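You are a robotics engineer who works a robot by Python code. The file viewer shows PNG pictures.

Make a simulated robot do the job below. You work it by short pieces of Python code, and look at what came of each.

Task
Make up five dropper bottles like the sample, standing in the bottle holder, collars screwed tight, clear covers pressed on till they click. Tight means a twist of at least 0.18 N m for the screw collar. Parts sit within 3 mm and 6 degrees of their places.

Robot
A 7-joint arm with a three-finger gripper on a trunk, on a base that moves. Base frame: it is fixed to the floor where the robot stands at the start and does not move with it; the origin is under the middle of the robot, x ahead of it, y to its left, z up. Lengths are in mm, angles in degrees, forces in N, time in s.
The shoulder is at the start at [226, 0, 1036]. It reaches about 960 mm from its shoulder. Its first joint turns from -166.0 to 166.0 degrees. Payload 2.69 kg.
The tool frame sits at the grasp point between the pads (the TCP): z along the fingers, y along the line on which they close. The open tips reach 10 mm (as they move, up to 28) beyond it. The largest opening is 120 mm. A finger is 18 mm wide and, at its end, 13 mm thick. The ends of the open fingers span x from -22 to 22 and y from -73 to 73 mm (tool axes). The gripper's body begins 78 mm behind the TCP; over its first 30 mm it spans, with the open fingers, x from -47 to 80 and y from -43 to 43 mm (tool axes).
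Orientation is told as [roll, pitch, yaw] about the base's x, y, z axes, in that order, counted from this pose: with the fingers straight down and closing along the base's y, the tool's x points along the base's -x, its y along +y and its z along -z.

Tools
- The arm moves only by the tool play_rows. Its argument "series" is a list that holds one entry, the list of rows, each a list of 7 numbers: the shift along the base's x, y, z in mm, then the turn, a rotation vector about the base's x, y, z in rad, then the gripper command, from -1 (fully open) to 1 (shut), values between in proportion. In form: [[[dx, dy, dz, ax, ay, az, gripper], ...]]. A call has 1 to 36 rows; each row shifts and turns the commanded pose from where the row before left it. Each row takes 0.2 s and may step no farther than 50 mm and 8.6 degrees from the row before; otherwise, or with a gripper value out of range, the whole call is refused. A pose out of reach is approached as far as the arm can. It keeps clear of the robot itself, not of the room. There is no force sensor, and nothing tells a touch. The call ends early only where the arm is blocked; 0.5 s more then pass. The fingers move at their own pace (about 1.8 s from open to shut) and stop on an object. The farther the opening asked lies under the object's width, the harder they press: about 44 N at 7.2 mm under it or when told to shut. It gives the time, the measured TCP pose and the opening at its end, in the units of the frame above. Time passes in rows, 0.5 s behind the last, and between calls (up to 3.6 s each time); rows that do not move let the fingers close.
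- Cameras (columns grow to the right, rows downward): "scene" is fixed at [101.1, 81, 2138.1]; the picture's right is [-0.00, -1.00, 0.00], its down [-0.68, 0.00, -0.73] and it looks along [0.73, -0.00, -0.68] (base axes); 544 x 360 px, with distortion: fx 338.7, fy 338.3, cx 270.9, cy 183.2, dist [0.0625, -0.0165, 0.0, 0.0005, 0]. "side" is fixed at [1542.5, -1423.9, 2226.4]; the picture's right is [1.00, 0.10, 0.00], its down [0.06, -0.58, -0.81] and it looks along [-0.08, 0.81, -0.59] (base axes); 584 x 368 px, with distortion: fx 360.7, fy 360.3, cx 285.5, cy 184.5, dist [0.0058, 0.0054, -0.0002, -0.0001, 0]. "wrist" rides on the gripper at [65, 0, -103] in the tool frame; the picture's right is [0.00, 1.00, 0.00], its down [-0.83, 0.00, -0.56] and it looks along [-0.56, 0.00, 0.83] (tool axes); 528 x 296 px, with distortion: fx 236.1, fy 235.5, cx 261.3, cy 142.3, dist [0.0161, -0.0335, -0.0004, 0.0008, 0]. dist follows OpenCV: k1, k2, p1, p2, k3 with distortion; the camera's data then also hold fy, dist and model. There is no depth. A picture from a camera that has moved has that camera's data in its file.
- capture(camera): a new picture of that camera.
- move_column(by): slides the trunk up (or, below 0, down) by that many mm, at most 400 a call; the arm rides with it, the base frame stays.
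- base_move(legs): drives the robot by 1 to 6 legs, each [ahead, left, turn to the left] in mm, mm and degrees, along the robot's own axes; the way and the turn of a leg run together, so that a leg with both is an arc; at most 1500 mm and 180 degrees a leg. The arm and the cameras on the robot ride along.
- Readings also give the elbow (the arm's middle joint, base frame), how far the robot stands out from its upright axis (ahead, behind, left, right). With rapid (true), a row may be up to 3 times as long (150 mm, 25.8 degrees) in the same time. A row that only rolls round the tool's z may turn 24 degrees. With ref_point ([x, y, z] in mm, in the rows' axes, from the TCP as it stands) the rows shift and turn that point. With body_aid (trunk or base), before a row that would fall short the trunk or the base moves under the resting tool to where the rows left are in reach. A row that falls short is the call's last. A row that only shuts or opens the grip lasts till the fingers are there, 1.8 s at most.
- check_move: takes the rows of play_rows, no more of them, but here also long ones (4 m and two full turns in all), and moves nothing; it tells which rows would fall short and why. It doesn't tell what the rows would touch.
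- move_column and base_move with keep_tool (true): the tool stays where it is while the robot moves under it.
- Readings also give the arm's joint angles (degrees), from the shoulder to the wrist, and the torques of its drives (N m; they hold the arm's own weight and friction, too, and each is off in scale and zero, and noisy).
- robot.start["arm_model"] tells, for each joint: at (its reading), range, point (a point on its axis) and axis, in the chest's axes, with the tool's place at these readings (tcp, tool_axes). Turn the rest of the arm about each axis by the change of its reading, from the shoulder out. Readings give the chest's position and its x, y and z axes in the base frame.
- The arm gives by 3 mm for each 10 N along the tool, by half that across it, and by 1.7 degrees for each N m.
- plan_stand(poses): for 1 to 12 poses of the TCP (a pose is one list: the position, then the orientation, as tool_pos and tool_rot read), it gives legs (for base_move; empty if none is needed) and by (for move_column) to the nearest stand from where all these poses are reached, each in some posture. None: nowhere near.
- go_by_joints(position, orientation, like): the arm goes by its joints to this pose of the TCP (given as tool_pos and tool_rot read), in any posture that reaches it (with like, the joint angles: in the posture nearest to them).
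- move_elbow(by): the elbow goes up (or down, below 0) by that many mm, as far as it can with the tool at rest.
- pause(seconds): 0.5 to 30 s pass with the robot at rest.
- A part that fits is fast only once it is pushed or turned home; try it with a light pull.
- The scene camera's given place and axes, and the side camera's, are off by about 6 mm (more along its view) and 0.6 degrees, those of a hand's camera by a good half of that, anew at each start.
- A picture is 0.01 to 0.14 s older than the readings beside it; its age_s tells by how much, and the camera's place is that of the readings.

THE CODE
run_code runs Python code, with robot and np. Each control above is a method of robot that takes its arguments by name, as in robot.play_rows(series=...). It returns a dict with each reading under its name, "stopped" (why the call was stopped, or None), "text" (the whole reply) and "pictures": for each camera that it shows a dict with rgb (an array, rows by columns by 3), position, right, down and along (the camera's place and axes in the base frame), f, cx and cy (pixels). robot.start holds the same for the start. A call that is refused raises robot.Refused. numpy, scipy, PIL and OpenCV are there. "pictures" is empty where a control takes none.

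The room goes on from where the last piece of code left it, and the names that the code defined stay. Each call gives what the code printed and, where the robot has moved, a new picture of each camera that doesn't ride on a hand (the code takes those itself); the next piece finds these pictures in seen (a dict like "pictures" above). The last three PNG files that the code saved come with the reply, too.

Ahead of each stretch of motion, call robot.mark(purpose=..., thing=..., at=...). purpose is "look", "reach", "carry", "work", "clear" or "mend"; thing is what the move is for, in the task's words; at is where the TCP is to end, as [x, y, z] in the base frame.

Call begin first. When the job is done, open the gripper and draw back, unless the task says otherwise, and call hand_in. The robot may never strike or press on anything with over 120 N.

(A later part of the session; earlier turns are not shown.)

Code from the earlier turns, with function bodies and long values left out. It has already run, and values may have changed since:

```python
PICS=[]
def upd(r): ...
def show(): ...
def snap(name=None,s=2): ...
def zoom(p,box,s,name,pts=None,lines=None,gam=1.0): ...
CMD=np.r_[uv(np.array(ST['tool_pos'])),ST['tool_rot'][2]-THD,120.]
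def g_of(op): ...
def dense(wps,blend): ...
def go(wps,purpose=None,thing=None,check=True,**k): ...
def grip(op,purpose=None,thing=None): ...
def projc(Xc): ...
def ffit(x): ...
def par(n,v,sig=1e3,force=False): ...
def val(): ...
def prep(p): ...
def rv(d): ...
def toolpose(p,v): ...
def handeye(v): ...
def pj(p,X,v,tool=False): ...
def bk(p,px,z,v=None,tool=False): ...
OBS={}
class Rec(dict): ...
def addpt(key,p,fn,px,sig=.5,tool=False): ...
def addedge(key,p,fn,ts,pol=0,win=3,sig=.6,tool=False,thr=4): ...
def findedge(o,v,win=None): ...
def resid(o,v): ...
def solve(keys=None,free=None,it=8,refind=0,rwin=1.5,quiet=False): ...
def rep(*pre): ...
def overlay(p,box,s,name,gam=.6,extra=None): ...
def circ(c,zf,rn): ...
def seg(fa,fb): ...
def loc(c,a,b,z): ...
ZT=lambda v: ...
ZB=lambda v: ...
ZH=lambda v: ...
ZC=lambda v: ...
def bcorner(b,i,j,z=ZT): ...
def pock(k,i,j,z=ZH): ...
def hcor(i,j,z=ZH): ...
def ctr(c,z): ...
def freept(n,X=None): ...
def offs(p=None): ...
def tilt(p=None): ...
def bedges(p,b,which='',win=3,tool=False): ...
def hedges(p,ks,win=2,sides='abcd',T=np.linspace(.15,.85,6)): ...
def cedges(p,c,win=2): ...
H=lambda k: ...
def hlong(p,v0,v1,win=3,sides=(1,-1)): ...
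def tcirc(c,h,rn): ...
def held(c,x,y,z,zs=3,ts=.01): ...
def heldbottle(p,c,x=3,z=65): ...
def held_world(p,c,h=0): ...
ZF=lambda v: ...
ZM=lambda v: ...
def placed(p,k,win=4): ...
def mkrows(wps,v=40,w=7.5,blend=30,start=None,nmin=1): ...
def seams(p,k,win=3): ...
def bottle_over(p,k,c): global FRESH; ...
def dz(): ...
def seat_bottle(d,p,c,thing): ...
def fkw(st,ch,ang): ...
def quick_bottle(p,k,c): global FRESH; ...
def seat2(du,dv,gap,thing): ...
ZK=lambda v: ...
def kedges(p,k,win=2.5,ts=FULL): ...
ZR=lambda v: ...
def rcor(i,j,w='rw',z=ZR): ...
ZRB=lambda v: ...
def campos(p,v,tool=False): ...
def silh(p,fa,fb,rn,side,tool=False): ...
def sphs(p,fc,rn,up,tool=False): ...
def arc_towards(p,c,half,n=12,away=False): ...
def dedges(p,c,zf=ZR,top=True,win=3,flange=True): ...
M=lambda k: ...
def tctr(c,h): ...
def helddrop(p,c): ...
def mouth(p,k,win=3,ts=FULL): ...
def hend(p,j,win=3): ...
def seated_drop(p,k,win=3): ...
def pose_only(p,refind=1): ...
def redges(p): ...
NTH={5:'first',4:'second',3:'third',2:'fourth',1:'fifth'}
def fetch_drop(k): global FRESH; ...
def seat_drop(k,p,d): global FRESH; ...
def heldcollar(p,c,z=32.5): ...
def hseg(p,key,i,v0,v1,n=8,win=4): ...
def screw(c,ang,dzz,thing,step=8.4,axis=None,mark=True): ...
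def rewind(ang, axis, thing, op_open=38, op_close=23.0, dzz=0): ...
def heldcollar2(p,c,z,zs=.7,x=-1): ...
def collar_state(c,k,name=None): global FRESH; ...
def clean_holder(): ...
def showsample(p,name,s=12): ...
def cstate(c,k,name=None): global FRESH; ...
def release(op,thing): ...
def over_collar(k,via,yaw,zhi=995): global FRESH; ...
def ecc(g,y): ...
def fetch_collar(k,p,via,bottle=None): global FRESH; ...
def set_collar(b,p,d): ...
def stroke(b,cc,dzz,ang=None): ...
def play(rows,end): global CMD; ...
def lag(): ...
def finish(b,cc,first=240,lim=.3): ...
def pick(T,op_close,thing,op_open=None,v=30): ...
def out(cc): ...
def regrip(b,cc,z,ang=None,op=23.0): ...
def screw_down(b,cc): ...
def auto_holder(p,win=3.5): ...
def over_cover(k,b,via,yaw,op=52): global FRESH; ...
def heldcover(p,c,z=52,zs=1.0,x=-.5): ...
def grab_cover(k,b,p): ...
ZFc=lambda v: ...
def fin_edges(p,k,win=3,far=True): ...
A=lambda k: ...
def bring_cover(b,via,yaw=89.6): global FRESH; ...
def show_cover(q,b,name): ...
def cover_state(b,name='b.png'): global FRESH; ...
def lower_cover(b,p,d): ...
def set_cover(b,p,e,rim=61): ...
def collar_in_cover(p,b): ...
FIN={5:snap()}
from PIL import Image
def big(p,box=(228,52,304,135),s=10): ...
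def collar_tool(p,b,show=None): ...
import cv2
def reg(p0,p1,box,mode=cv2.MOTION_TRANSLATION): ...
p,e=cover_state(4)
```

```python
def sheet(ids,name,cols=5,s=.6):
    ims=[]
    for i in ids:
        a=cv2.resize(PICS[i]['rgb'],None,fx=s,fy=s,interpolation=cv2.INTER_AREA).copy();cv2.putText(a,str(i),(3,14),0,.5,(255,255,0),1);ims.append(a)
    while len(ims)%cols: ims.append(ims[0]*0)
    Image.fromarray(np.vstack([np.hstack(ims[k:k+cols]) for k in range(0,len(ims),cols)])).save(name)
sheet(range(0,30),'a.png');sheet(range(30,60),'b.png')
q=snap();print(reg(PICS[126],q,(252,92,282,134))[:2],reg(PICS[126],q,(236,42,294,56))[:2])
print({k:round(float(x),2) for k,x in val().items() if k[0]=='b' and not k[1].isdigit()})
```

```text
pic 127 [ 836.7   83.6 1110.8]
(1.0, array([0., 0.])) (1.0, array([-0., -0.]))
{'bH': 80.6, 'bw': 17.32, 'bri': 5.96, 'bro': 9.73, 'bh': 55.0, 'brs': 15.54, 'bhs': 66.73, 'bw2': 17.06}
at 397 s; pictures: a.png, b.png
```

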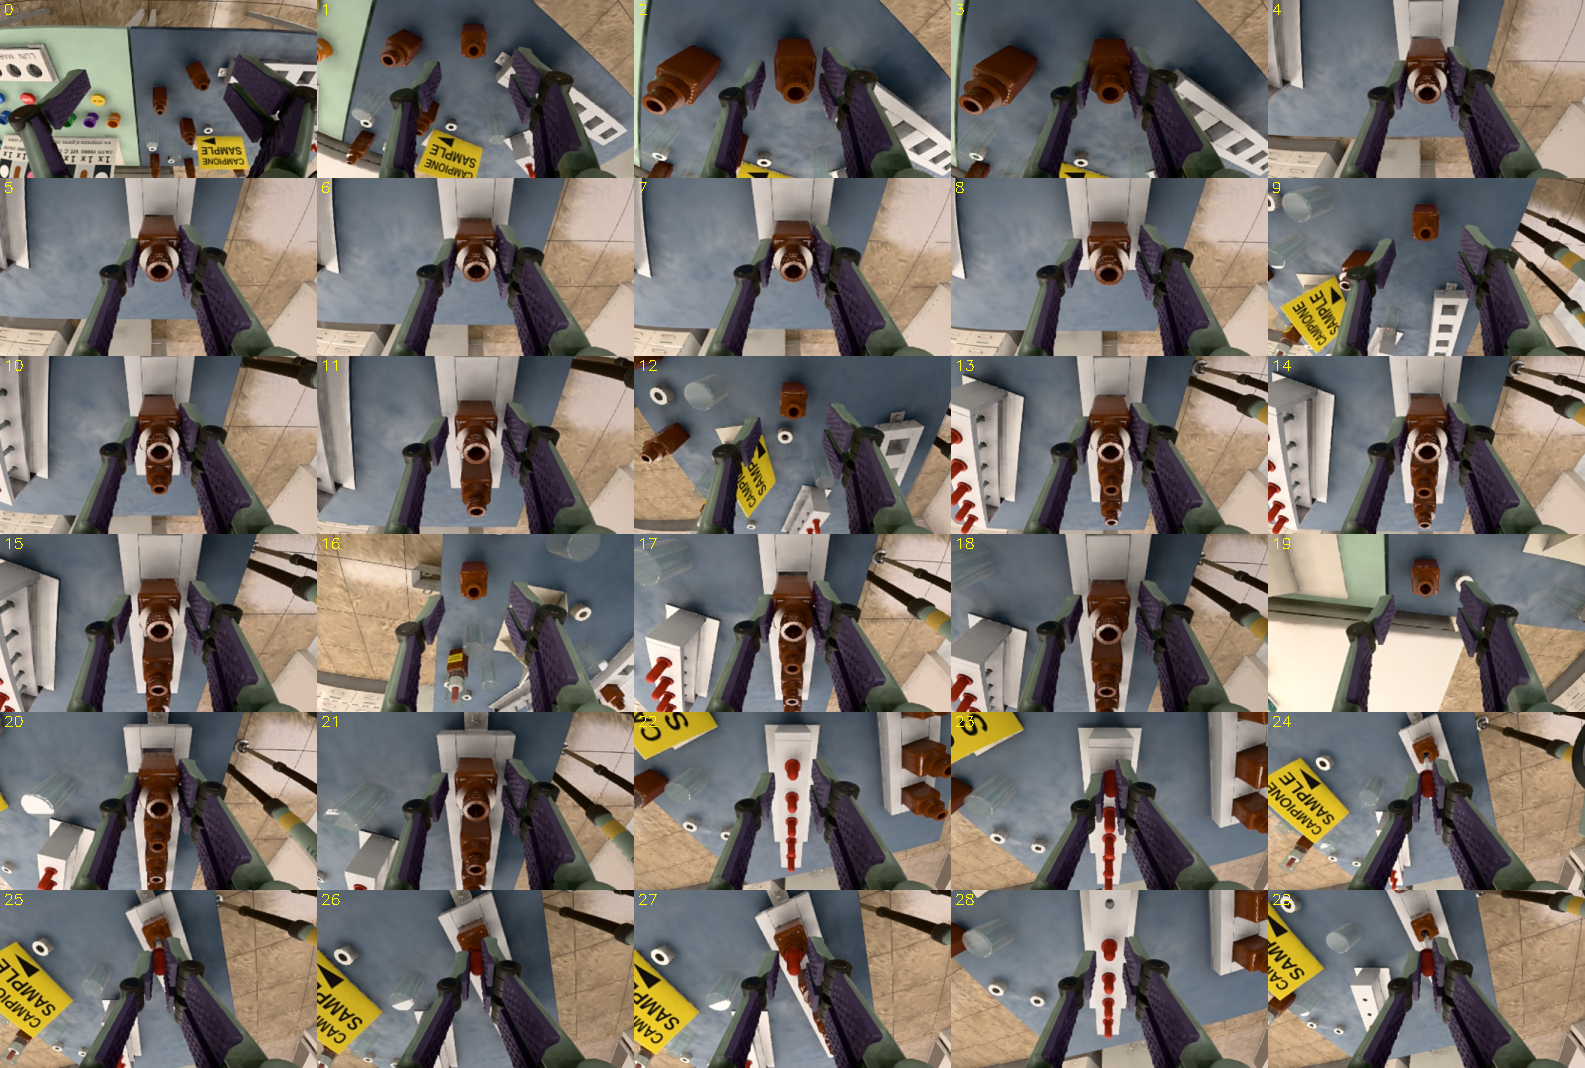

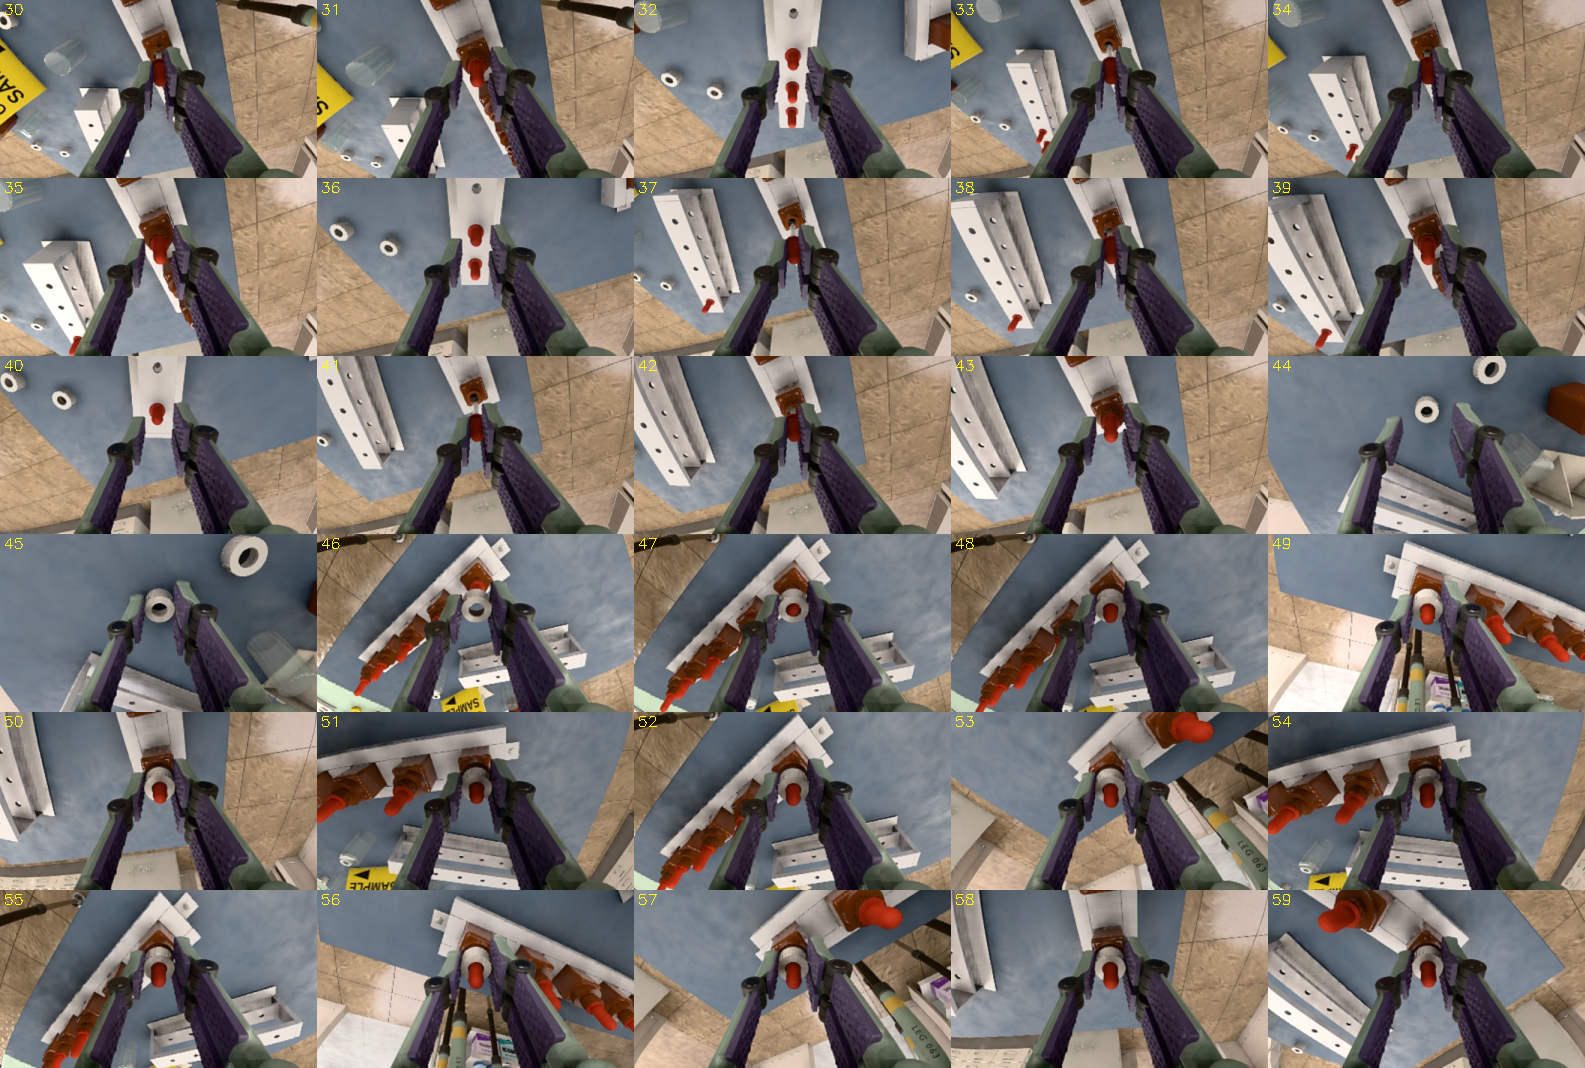

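```python
def bg(p,box,s,gam=.6):
    im=Image.fromarray(p['rgb']).crop(box).resize(((box[2]-box[0])*s,(box[3]-box[1])*s),Image.BICUBIC)
    a=np.asarray(im).astype(float)/255; return (np.clip(a*1.5,0,1)**gam*255).astype(np.uint8)
Image.fromarray(np.hstack([bg(PICS[2],(5,90,125,200),7),bg(PICS[3],(5,90,125,200),7)])).save('a.png')
Image.fromarray(np.hstack([bg(PICS[22],(440,40,528,190),7),bg(PICS[11],(225,170,305,290),7)[:840].repeat(1,0) if False else bg(PICS[15],(222,146,310,296),7)])).save('b.png')
Image.fromarray(np.hstack([bg(PICS[16],(170,170,250,296),7),bg(PICS[24],(20,170,100,296),7)])).save('c.png')
```

```text
at 397 s; pictures: a.png, b.png, c.png
```

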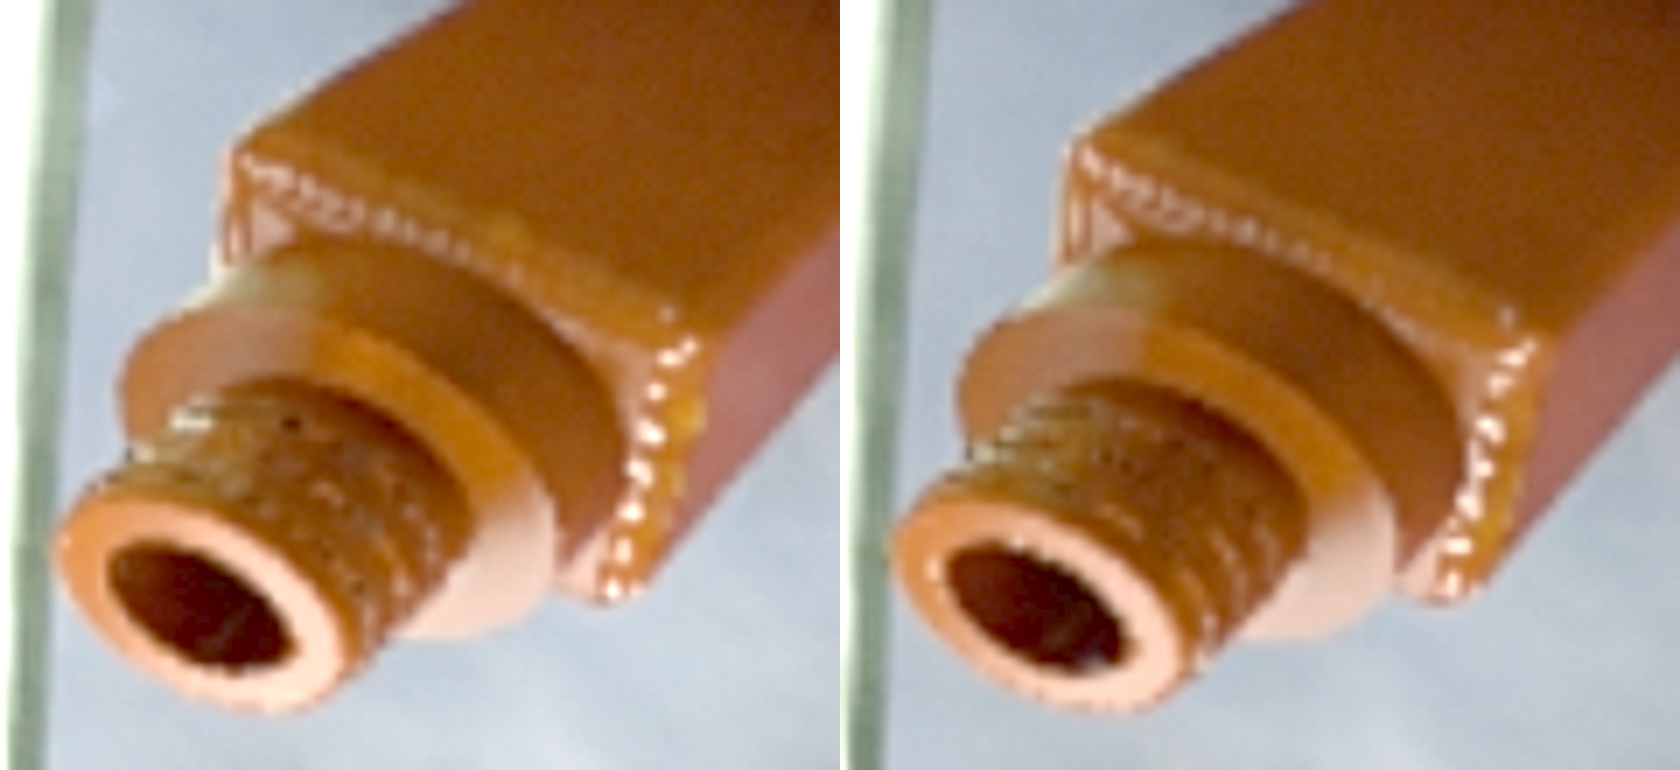

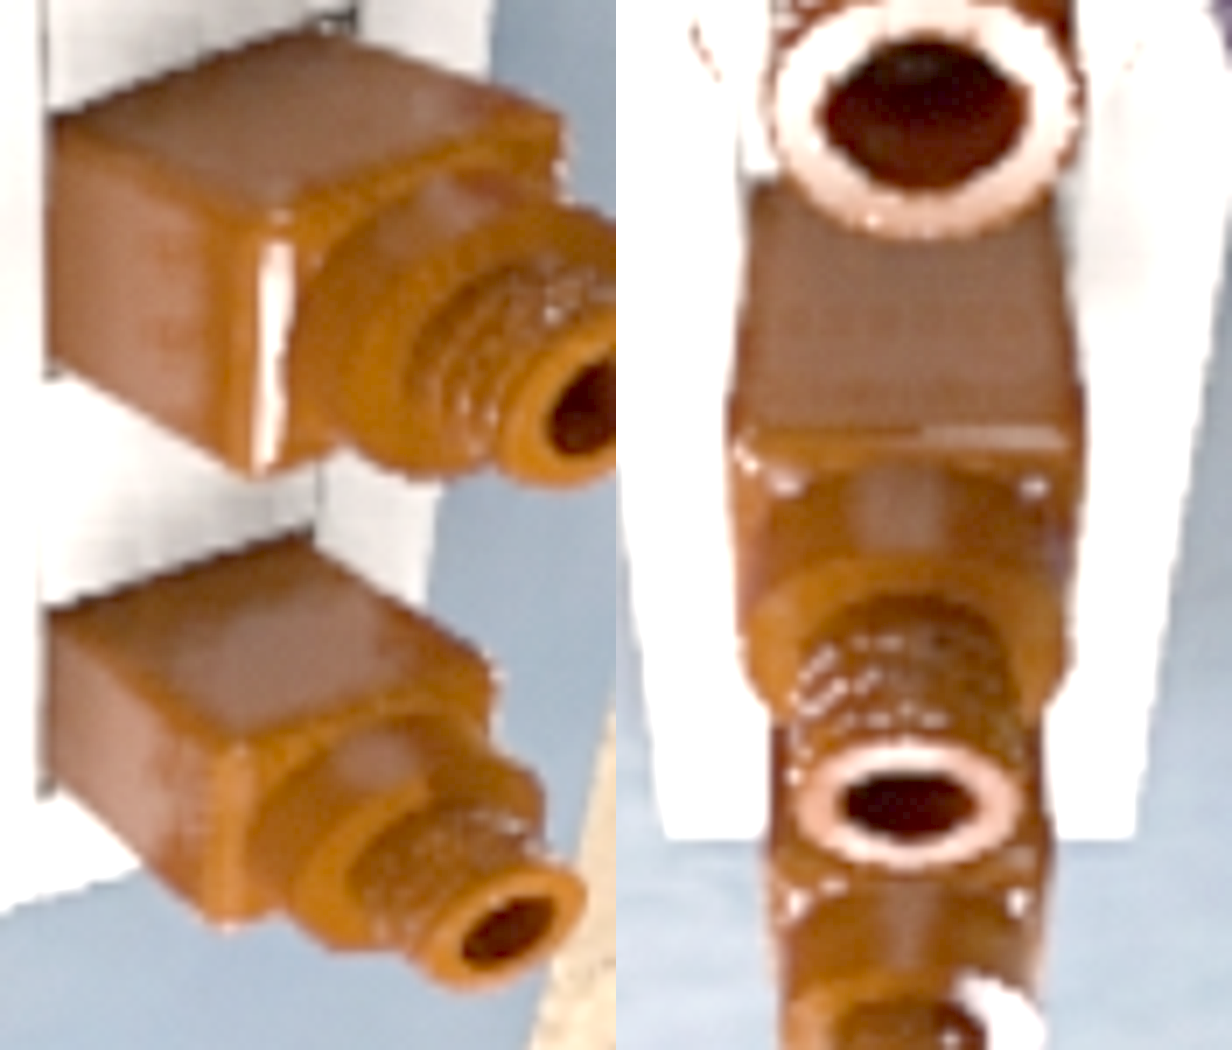

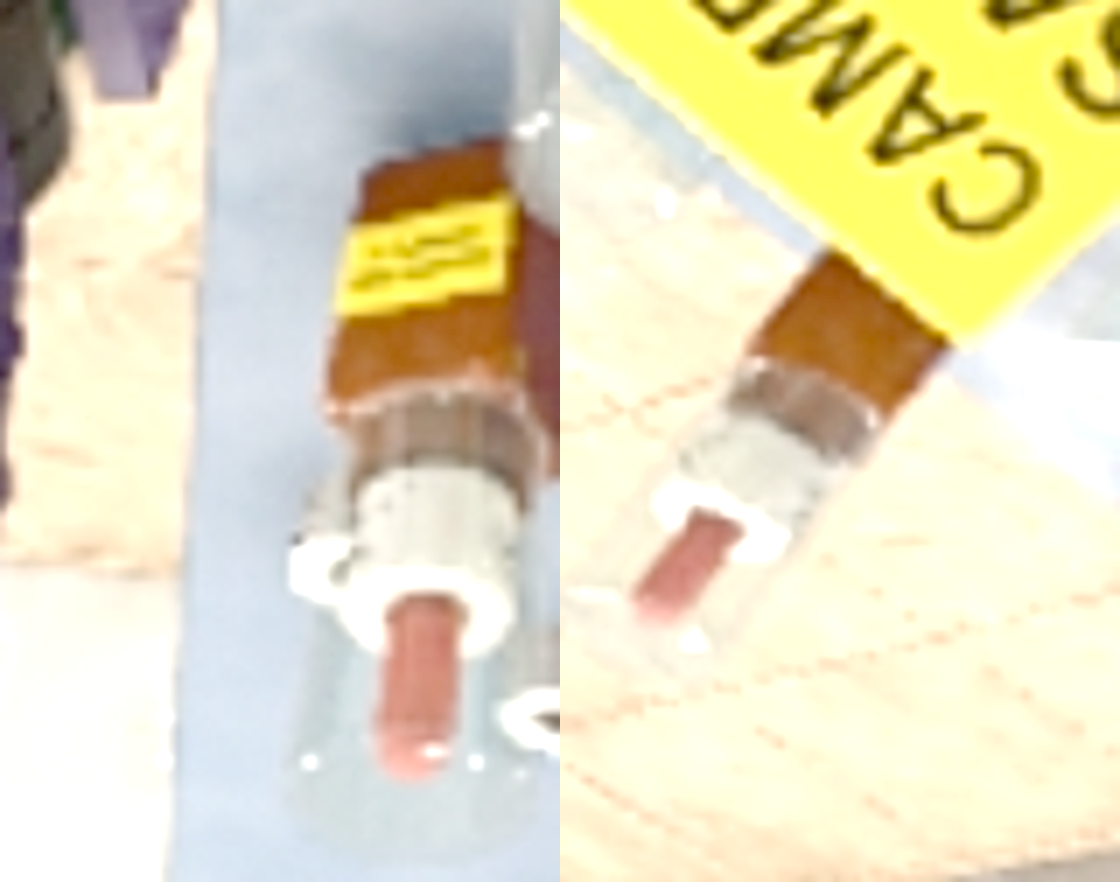

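```python
def rel(p,b,cov):
    """where the bottle's axis is from the held cover's axis, in u,v (bias from the seated first cover removed)"""
    X,W=collar_tool(p,b);heldcover(p,f'ww{p["id"]}',cov[2],.3,cov[0]);v=val();w=f'ww{p["id"]}'
    c=.5*(np.array([v[w+'x'],v[w+'y']])+cov[:2]);d=X[:2]-c-np.array([-.5,.12]);R,t=toolpose(p,v)
    e=(R@np.r_[d,0])[:2];print('  bottle from cover axis',np.round(e,2));return e
C4=np.array([1.68,.24,53.3])
go([(CMD[0]+.2,CMD[1]+.1,1010),(CMD[0]+.8,CMD[1]+.6,1011.6)],'mend',NTH[4]+' clear cover',blend=.7,v=4)
p,e=cover_state(4);r=rel(p,4,C4)
```

```text
t 398.0 cmd [ 797.3 -210.8 1011.6   89.6   29. ] m-c [ 0.5  0.6 -0.1] yaw lag 0.0 tilt [-0.1, -0.1] open 36.9 J7 19.5 tq [8.87, -5.01, -6.35, -0.04, -0.01, 0.01] elbow z 1154.9 rows 4
pic 128 [ 838.4   82.5 1113.6]
  need [-0.   0.5] rim above base 70.1 offs [-0.4  0.4 -0.  -0.2]
128 collar tool [ 0.5  0.5 39.6] pred [ 0.7  0.1 39.6] world-A [-0.4  0.2 84.6]
ww128x=1.76(0.14)  ww128y=0.20(0.15)  ww128z=53.15(0.24)  ww128sx=-0.00(0.00)  ww128sy=0.00(0.00)  ww128a=0.00(0.00)
  bottle from cover axis [-0.1  0.7]
at 398 s; pictures: scene, side, b.png
```

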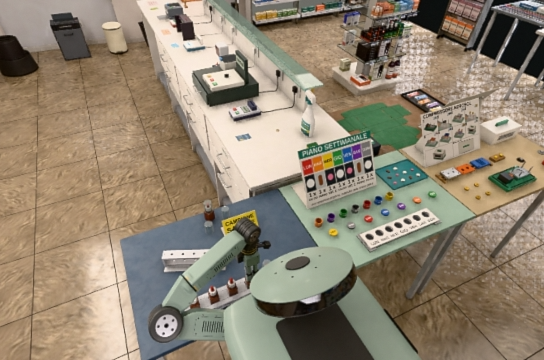

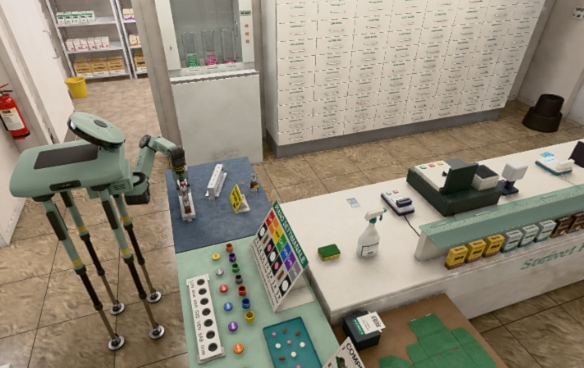

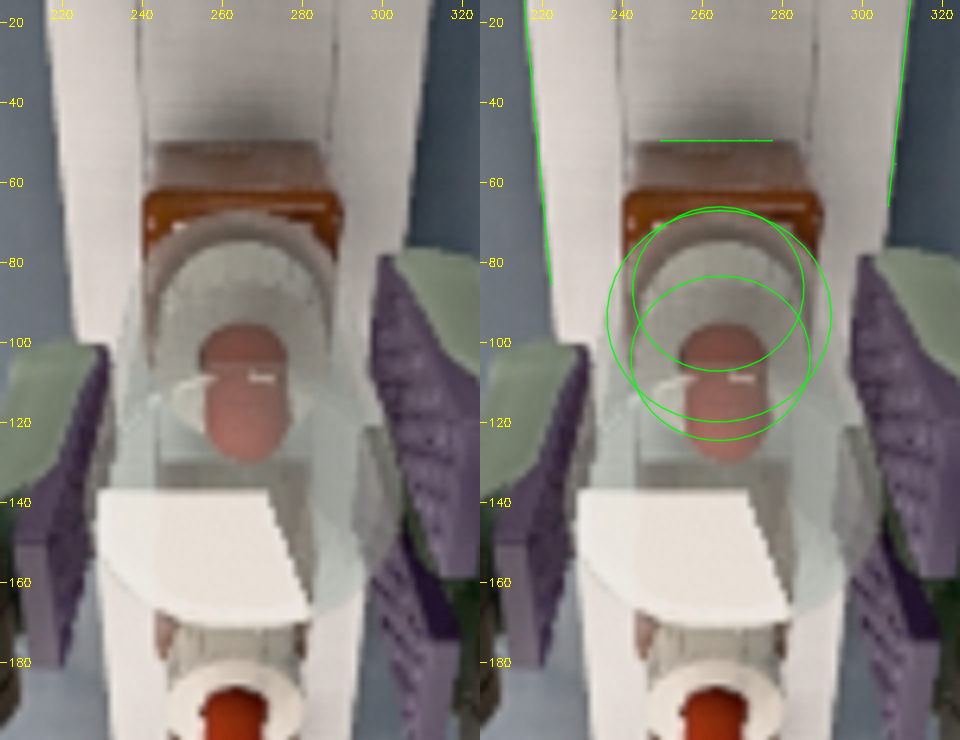

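```python
for j in (123,125,126,128):
    print(j,[ (n,reg(PICS[124],PICS[j],box)[1]) for n,box in dict(bulbtop=(254,92,280,104),bulbend=(254,120,280,134),shL=(236,56,250,70),shR=(280,56,294,70),pocket=(236,42,294,56)).items()])
Image.fromarray(np.hstack([big(PICS[124],(228,40,304,135),9),big(PICS[128],(228,40,304,135),9)])).save('a.png')
Image.fromarray(np.hstack([big(PICS[115],(228,40,304,150),9),big(PICS[118],(228,40,304,150),9)])).save('b.png')
```

```text
123 [('bulbtop', array([-1.2, -2.3])), ('bulbend', array([-1.9, -3. ])), ('shL', array([-0.1, -2. ])), ('shR', array([-1. , -1.9])), ('pocket', array([-0.3, -1.9]))]
125 [('bulbtop', array([ 0.1, -0.2])), ('bulbend', array([ 0.1, -0.2])), ('shL', array([-0.1, -0. ])), ('shR', array([-0.1,  0.2])), ('pocket', array([-0.3,  0.7]))]
126 [('bulbtop', array([-3.6,  1.8])), ('bulbend', array([-14.6,   0.5])), ('shL', array([-2. ,  1.5])), ('shR', array([-2.1,  1.5])), ('pocket', array([-1.3,  1.1]))]
128 [('bulbtop', array([-0.6, -0.1])), ('bulbend', array([-0.6, -0.9])), ('shL', array([0.1, 0.4])), ('shR', array([-0.5,  0.1])), ('pocket', array([-0.1,  0.3]))]
at 398 s; pictures: a.png, b.png
```

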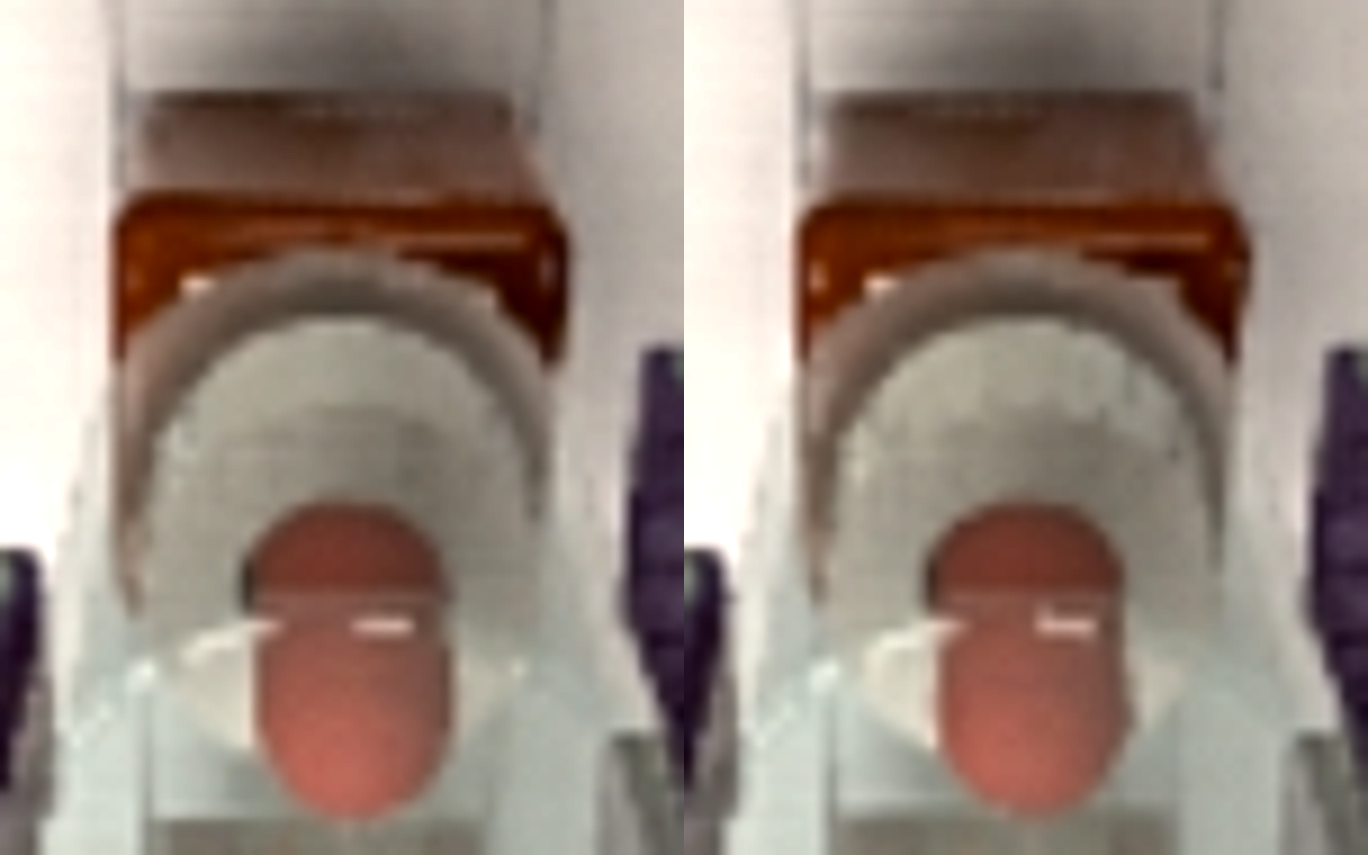

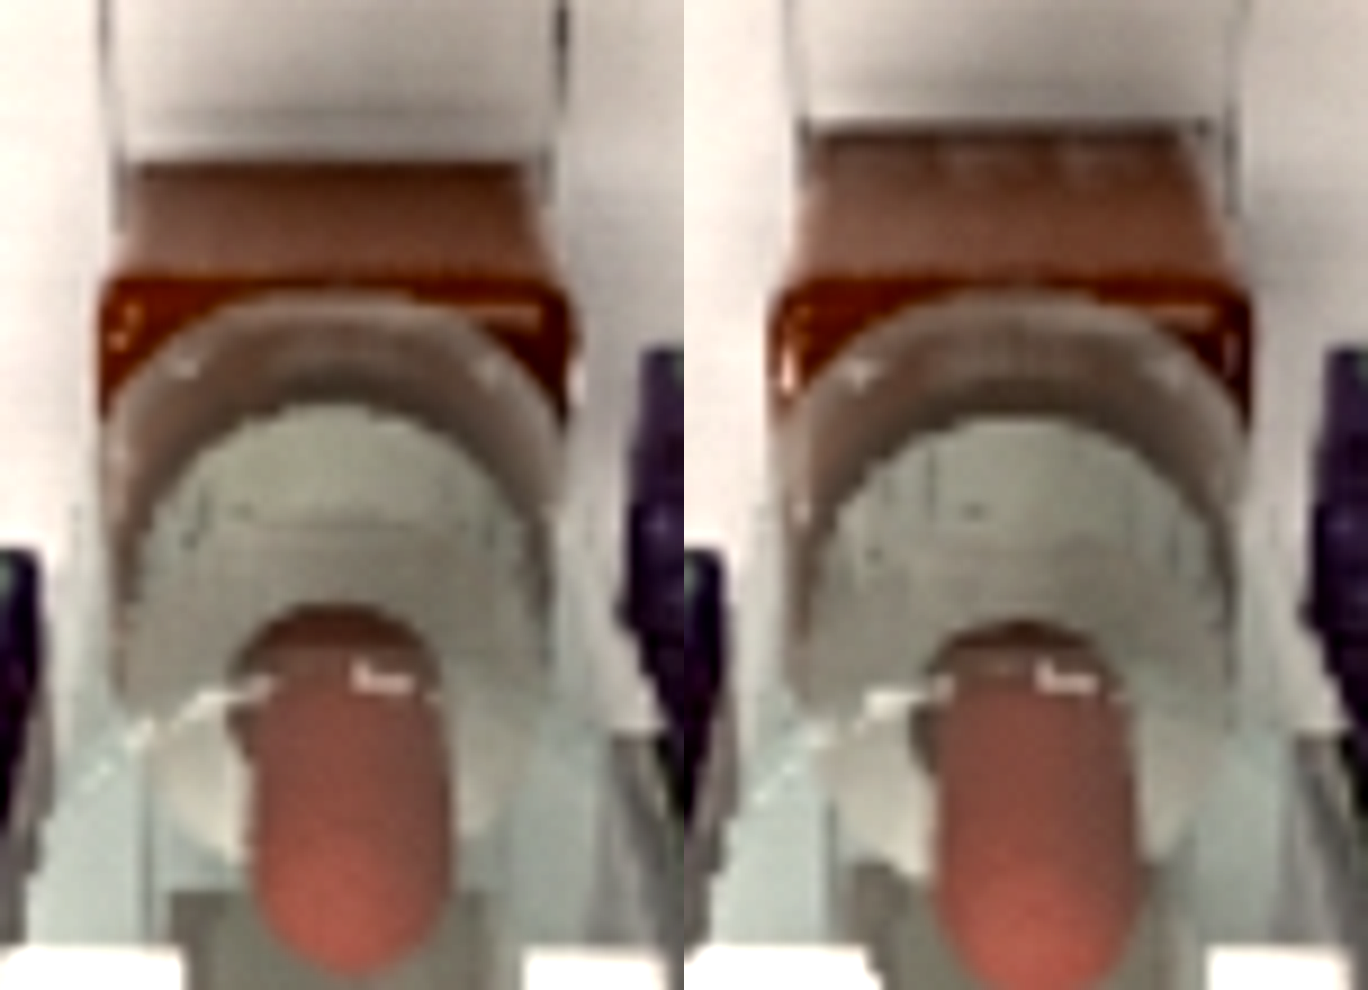

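```python
go([(CMD[0]+0,CMD[1]+.45,1010.4),(CMD[0]+0,CMD[1]+.3,1000.5)],'work',NTH[4]+' clear cover',blend=.5,v=5)
p,e=cover_state(4);r=rel(p,4,C4)
```

```text
t 399.0 cmd [ 797.3 -210.5 1000.5   89.6   29. ] m-c [0.9 0.4 8.6] yaw lag 0.0 tilt [0.1, 0.1] open 36.9 J7 19.6 tq [7.5, 0.14, -0.45, -0.03, -0.16, 0.09] elbow z 1148.6 rows 4
pic 129 [ 838.4   85.6 1109.6]
  need [-0.  -0.4] rim above base 67.1 offs [-0.2  1.2  8.   0.1]
129 collar tool [ 1.4  0.8 36.6] pred [ 1.6  0.1 36.5] world-A [-0.6  0.2 84.6]
ww129x=1.79(0.15)  ww129y=0.35(0.16)  ww129z=53.12(0.24)  ww129sx=-0.00(0.00)  ww129sy=0.01(0.00)  ww129a=0.00(0.00)
  bottle from cover axis [-0.3 -0.2]
at 399 s; pictures: scene, side, b.png
```

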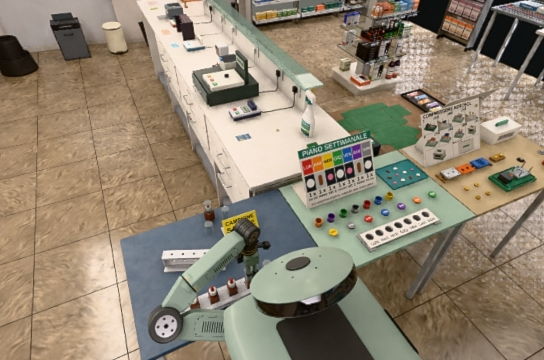

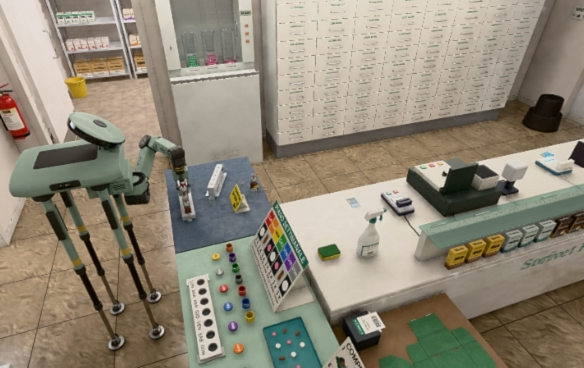

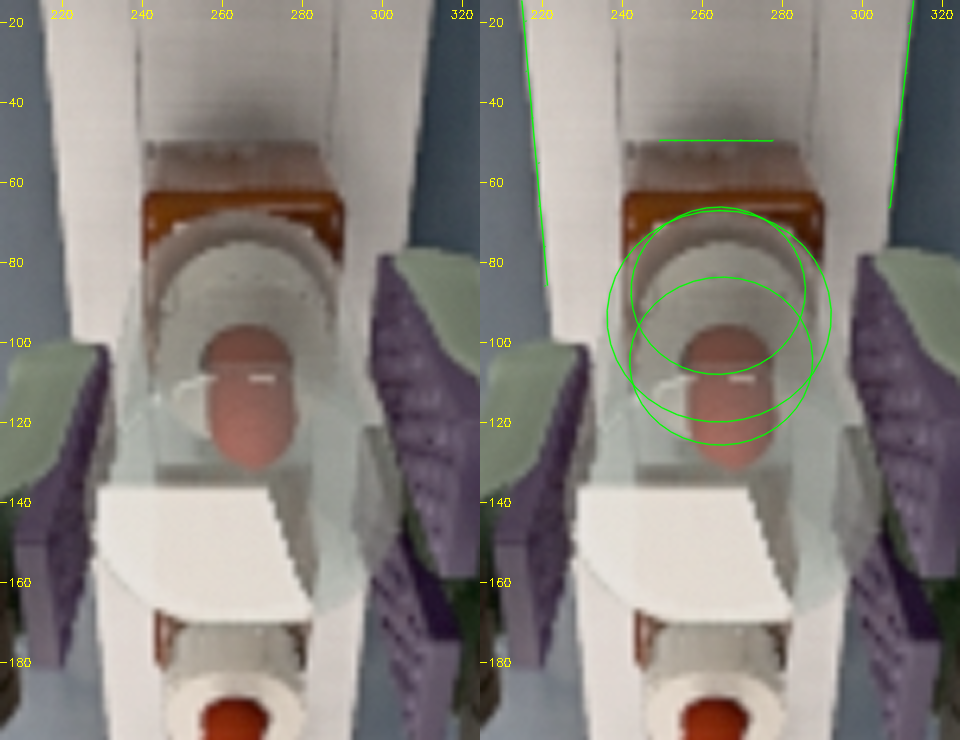

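```python
go([(CMD[0]-.3,CMD[1]-.1,1006),(CMD[0]-2.6,CMD[1]-.8,1006)],'mend',NTH[4]+' clear cover',blend=.8,v=2.2)
p,e=cover_state(4);r=rel(p,4,C4)
```

```text
t 400.3 cmd [ 794.7 -211.3 1006.    89.6   29. ] m-c [1.2 1.5 3.7] yaw lag 0.2 tilt [-0.3, -0.1] open 36.9 J7 19.3 tq [8.15, -2.73, -3.15, -0.51, -0.16, 0.05] elbow z 1150.8 rows 6
pic 130 [ 837.5   84.5 1111.4]
  need [ 0.7 -0. ] rim above base 67.9 offs [ 1.3  1.5  3.4 -0.1]
130 collar tool [ 1.1  0.8 37.4] pred [ 1.3 -0.7 37.4] world-A [-1.5  0.2 84.6]
ww130x=1.83(0.14)  ww130y=0.25(0.15)  ww130z=53.12(0.24)  ww130sx=-0.00(0.00)  ww130sy=0.00(0.00)  ww130a=0.00(0.00)
  bottle from cover axis [-0.5  0.2]
at 400 s; pictures: scene, side, b.png
```

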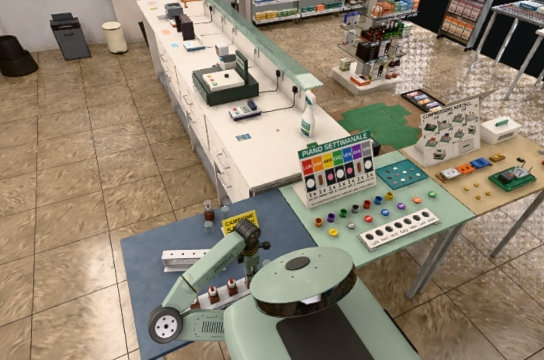

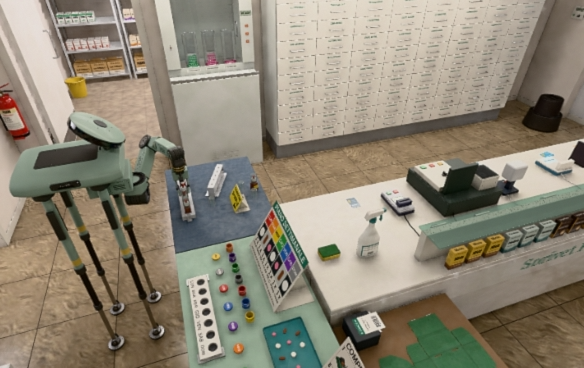

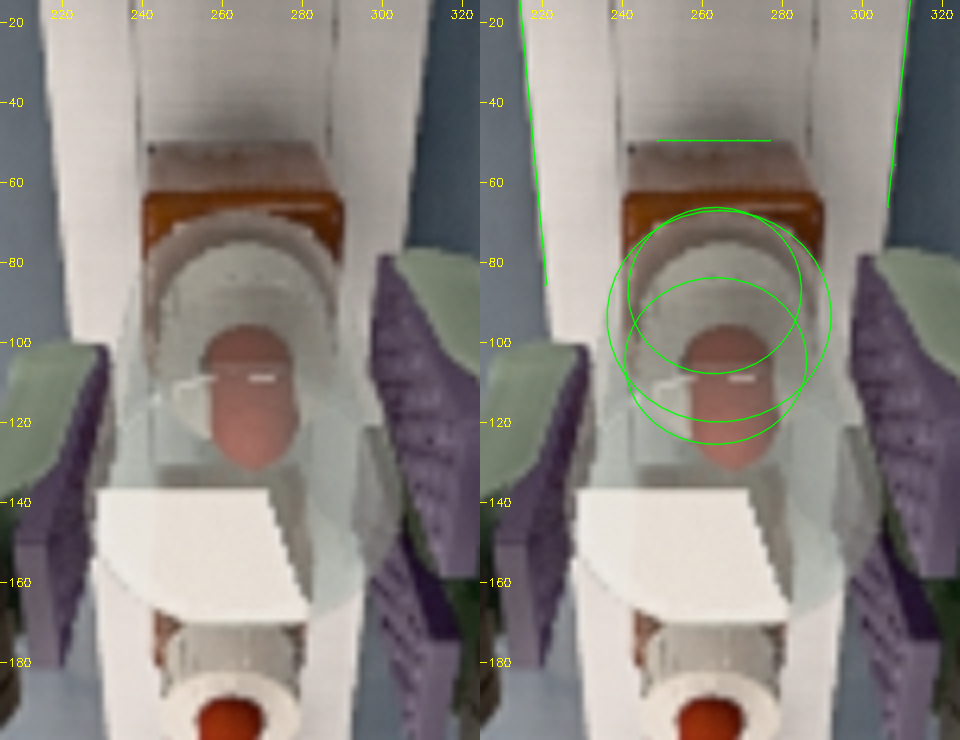

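```python
go([(CMD[0]-.4,CMD[1],1008.7)],'mend',NTH[4]+' clear cover',v=1.6)
p,e=cover_state(4);r=rel(p,4,C4)
```

```text
t 401.2 cmd [ 794.3 -211.3 1008.7   89.6   29. ] m-c [ 1.1  1.2 -0.6] yaw lag 0.0 tilt [-0.1, -0.1] open 36.9 J7 19.2 tq [9.65, -4.84, -5.96, -0.09, 0.0, -0.03] elbow z 1149.8 rows 4
pic 131 [ 836.6   83.9 1109.4]
  need [ 2.6 -0.3] rim above base 66.8 offs [-0.1  1.7 -0.4 -0.1]
131 collar tool [ 0.7 -0.4 36.3] pred [ 1.5 -2.6 36.3] world-A [-2.2  0.8 84.6]
ww131x=1.97(0.16)  ww131y=-0.10(0.16)  ww131z=53.10(0.24)  ww131sx=-0.00(0.00)  ww131sy=0.01(0.00)  ww131a=0.00(0.00)
  bottle from cover axis [0.6 0.6]
at 401 s; pictures: scene, side, b.png
```

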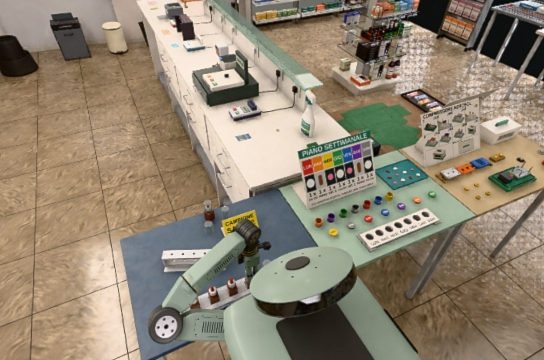

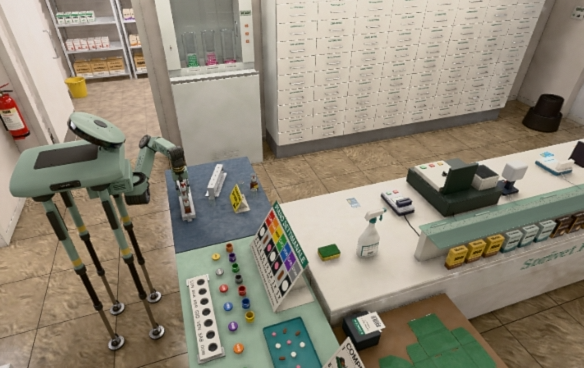

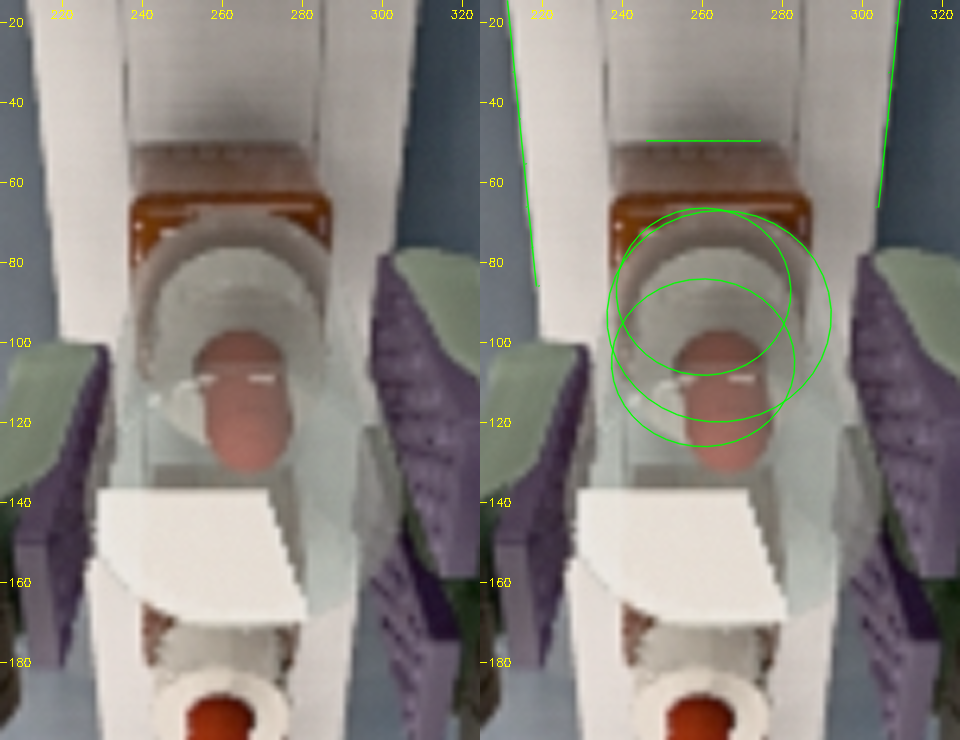

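```python
go([(CMD[0],CMD[1],1005.5),(CMD[0]+2.4,CMD[1]-.1,1001),(CMD[0]+2.4,CMD[1]-.1,991.5)],'work',NTH[4]+' clear cover',blend=1.2,v=4)
p,e=cover_state(4);r=rel(p,4,C4);collar_in_cover(p,4)
```

```text
t 402.8 cmd [ 796.7 -211.4  991.5   89.6   29. ] m-c [1.3 2.  6.5] yaw lag 0.0 tilt [-0.1, 0.0] open 36.9 J7 19.5 tq [8.64, -0.85, -1.88, 0.14, -0.04, 0.0] elbow z 1150.0 rows 7
pic 132 [ 839.2   84.4 1100.7]
  need [-0.   0.8] rim above base 57.1 offs [ 0.3  0.8  7.  -0. ]
132 collar tool [ 0.9 -0.1 26.6] pred [ 0.5  0.1 26.6] world-A [ 0.2 -0.4 84.5]
ww132x=1.63(0.14)  ww132y=0.23(0.15)  ww132z=53.11(0.24)  ww132sx=-0.01(0.00)  ww132sy=0.01(0.00)  ww132a=0.00(0.00)
  bottle from cover axis [0.5 0.3]
  collar bottom above rim 11.9 ecc -0.11 -0.08
at 403 s; pictures: scene, side, b.png
```

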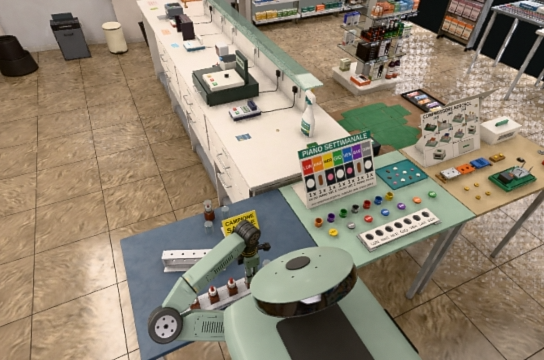

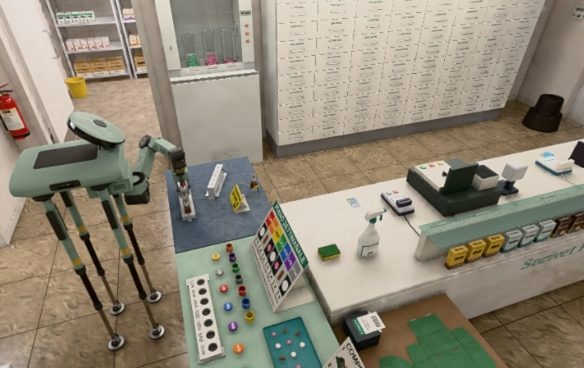

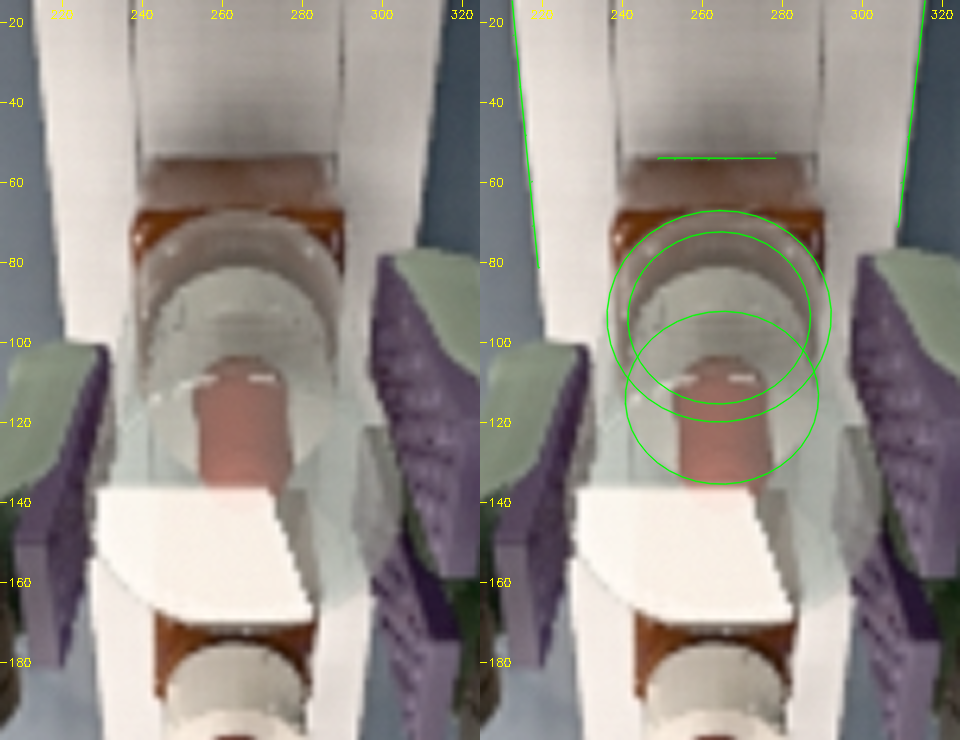

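```python
go([(CMD[0],CMD[1],1005)],'work',NTH[4]+' clear cover',v=9)
p,e=cover_state(4);collar_in_cover(p,4)
print([ (n,reg(PICS[132],p,box)[1]) for n,box in dict(bulbtop=(250,98,280,112),collar=(245,76,285,92),shL=(234,62,250,76),shR=(280,62,294,76),pocket=(236,46,294,60)).items()])
```

```text
t 403.7 cmd [ 796.7 -211.4 1005.    89.6   29. ] m-c [-0.1  2.  -0.2] yaw lag -0.1 tilt [-0.1, 0.0] open 36.9 J7 19.5 tq [9.45, -4.94, -6.38, -0.16, 0.08, 0.04] elbow z 1153.9 rows 3
pic 133 [ 837.1   83.8 1106.1]
  need [0.7 0.1] rim above base 63.1 offs [-0.6  1.4 -0.5 -0.1]
  collar bottom above rim 11.89 ecc -0.13 -0.08
[('bulbtop', array([-0.,  0.])), ('collar', array([0.1, 0.1])), ('shL', array([-0.1,  0. ])), ('shR', array([0.2, 0.1])), ('pocket', array([ 0.1, -2.1]))]
at 404 s; pictures: scene, side, b.png
```

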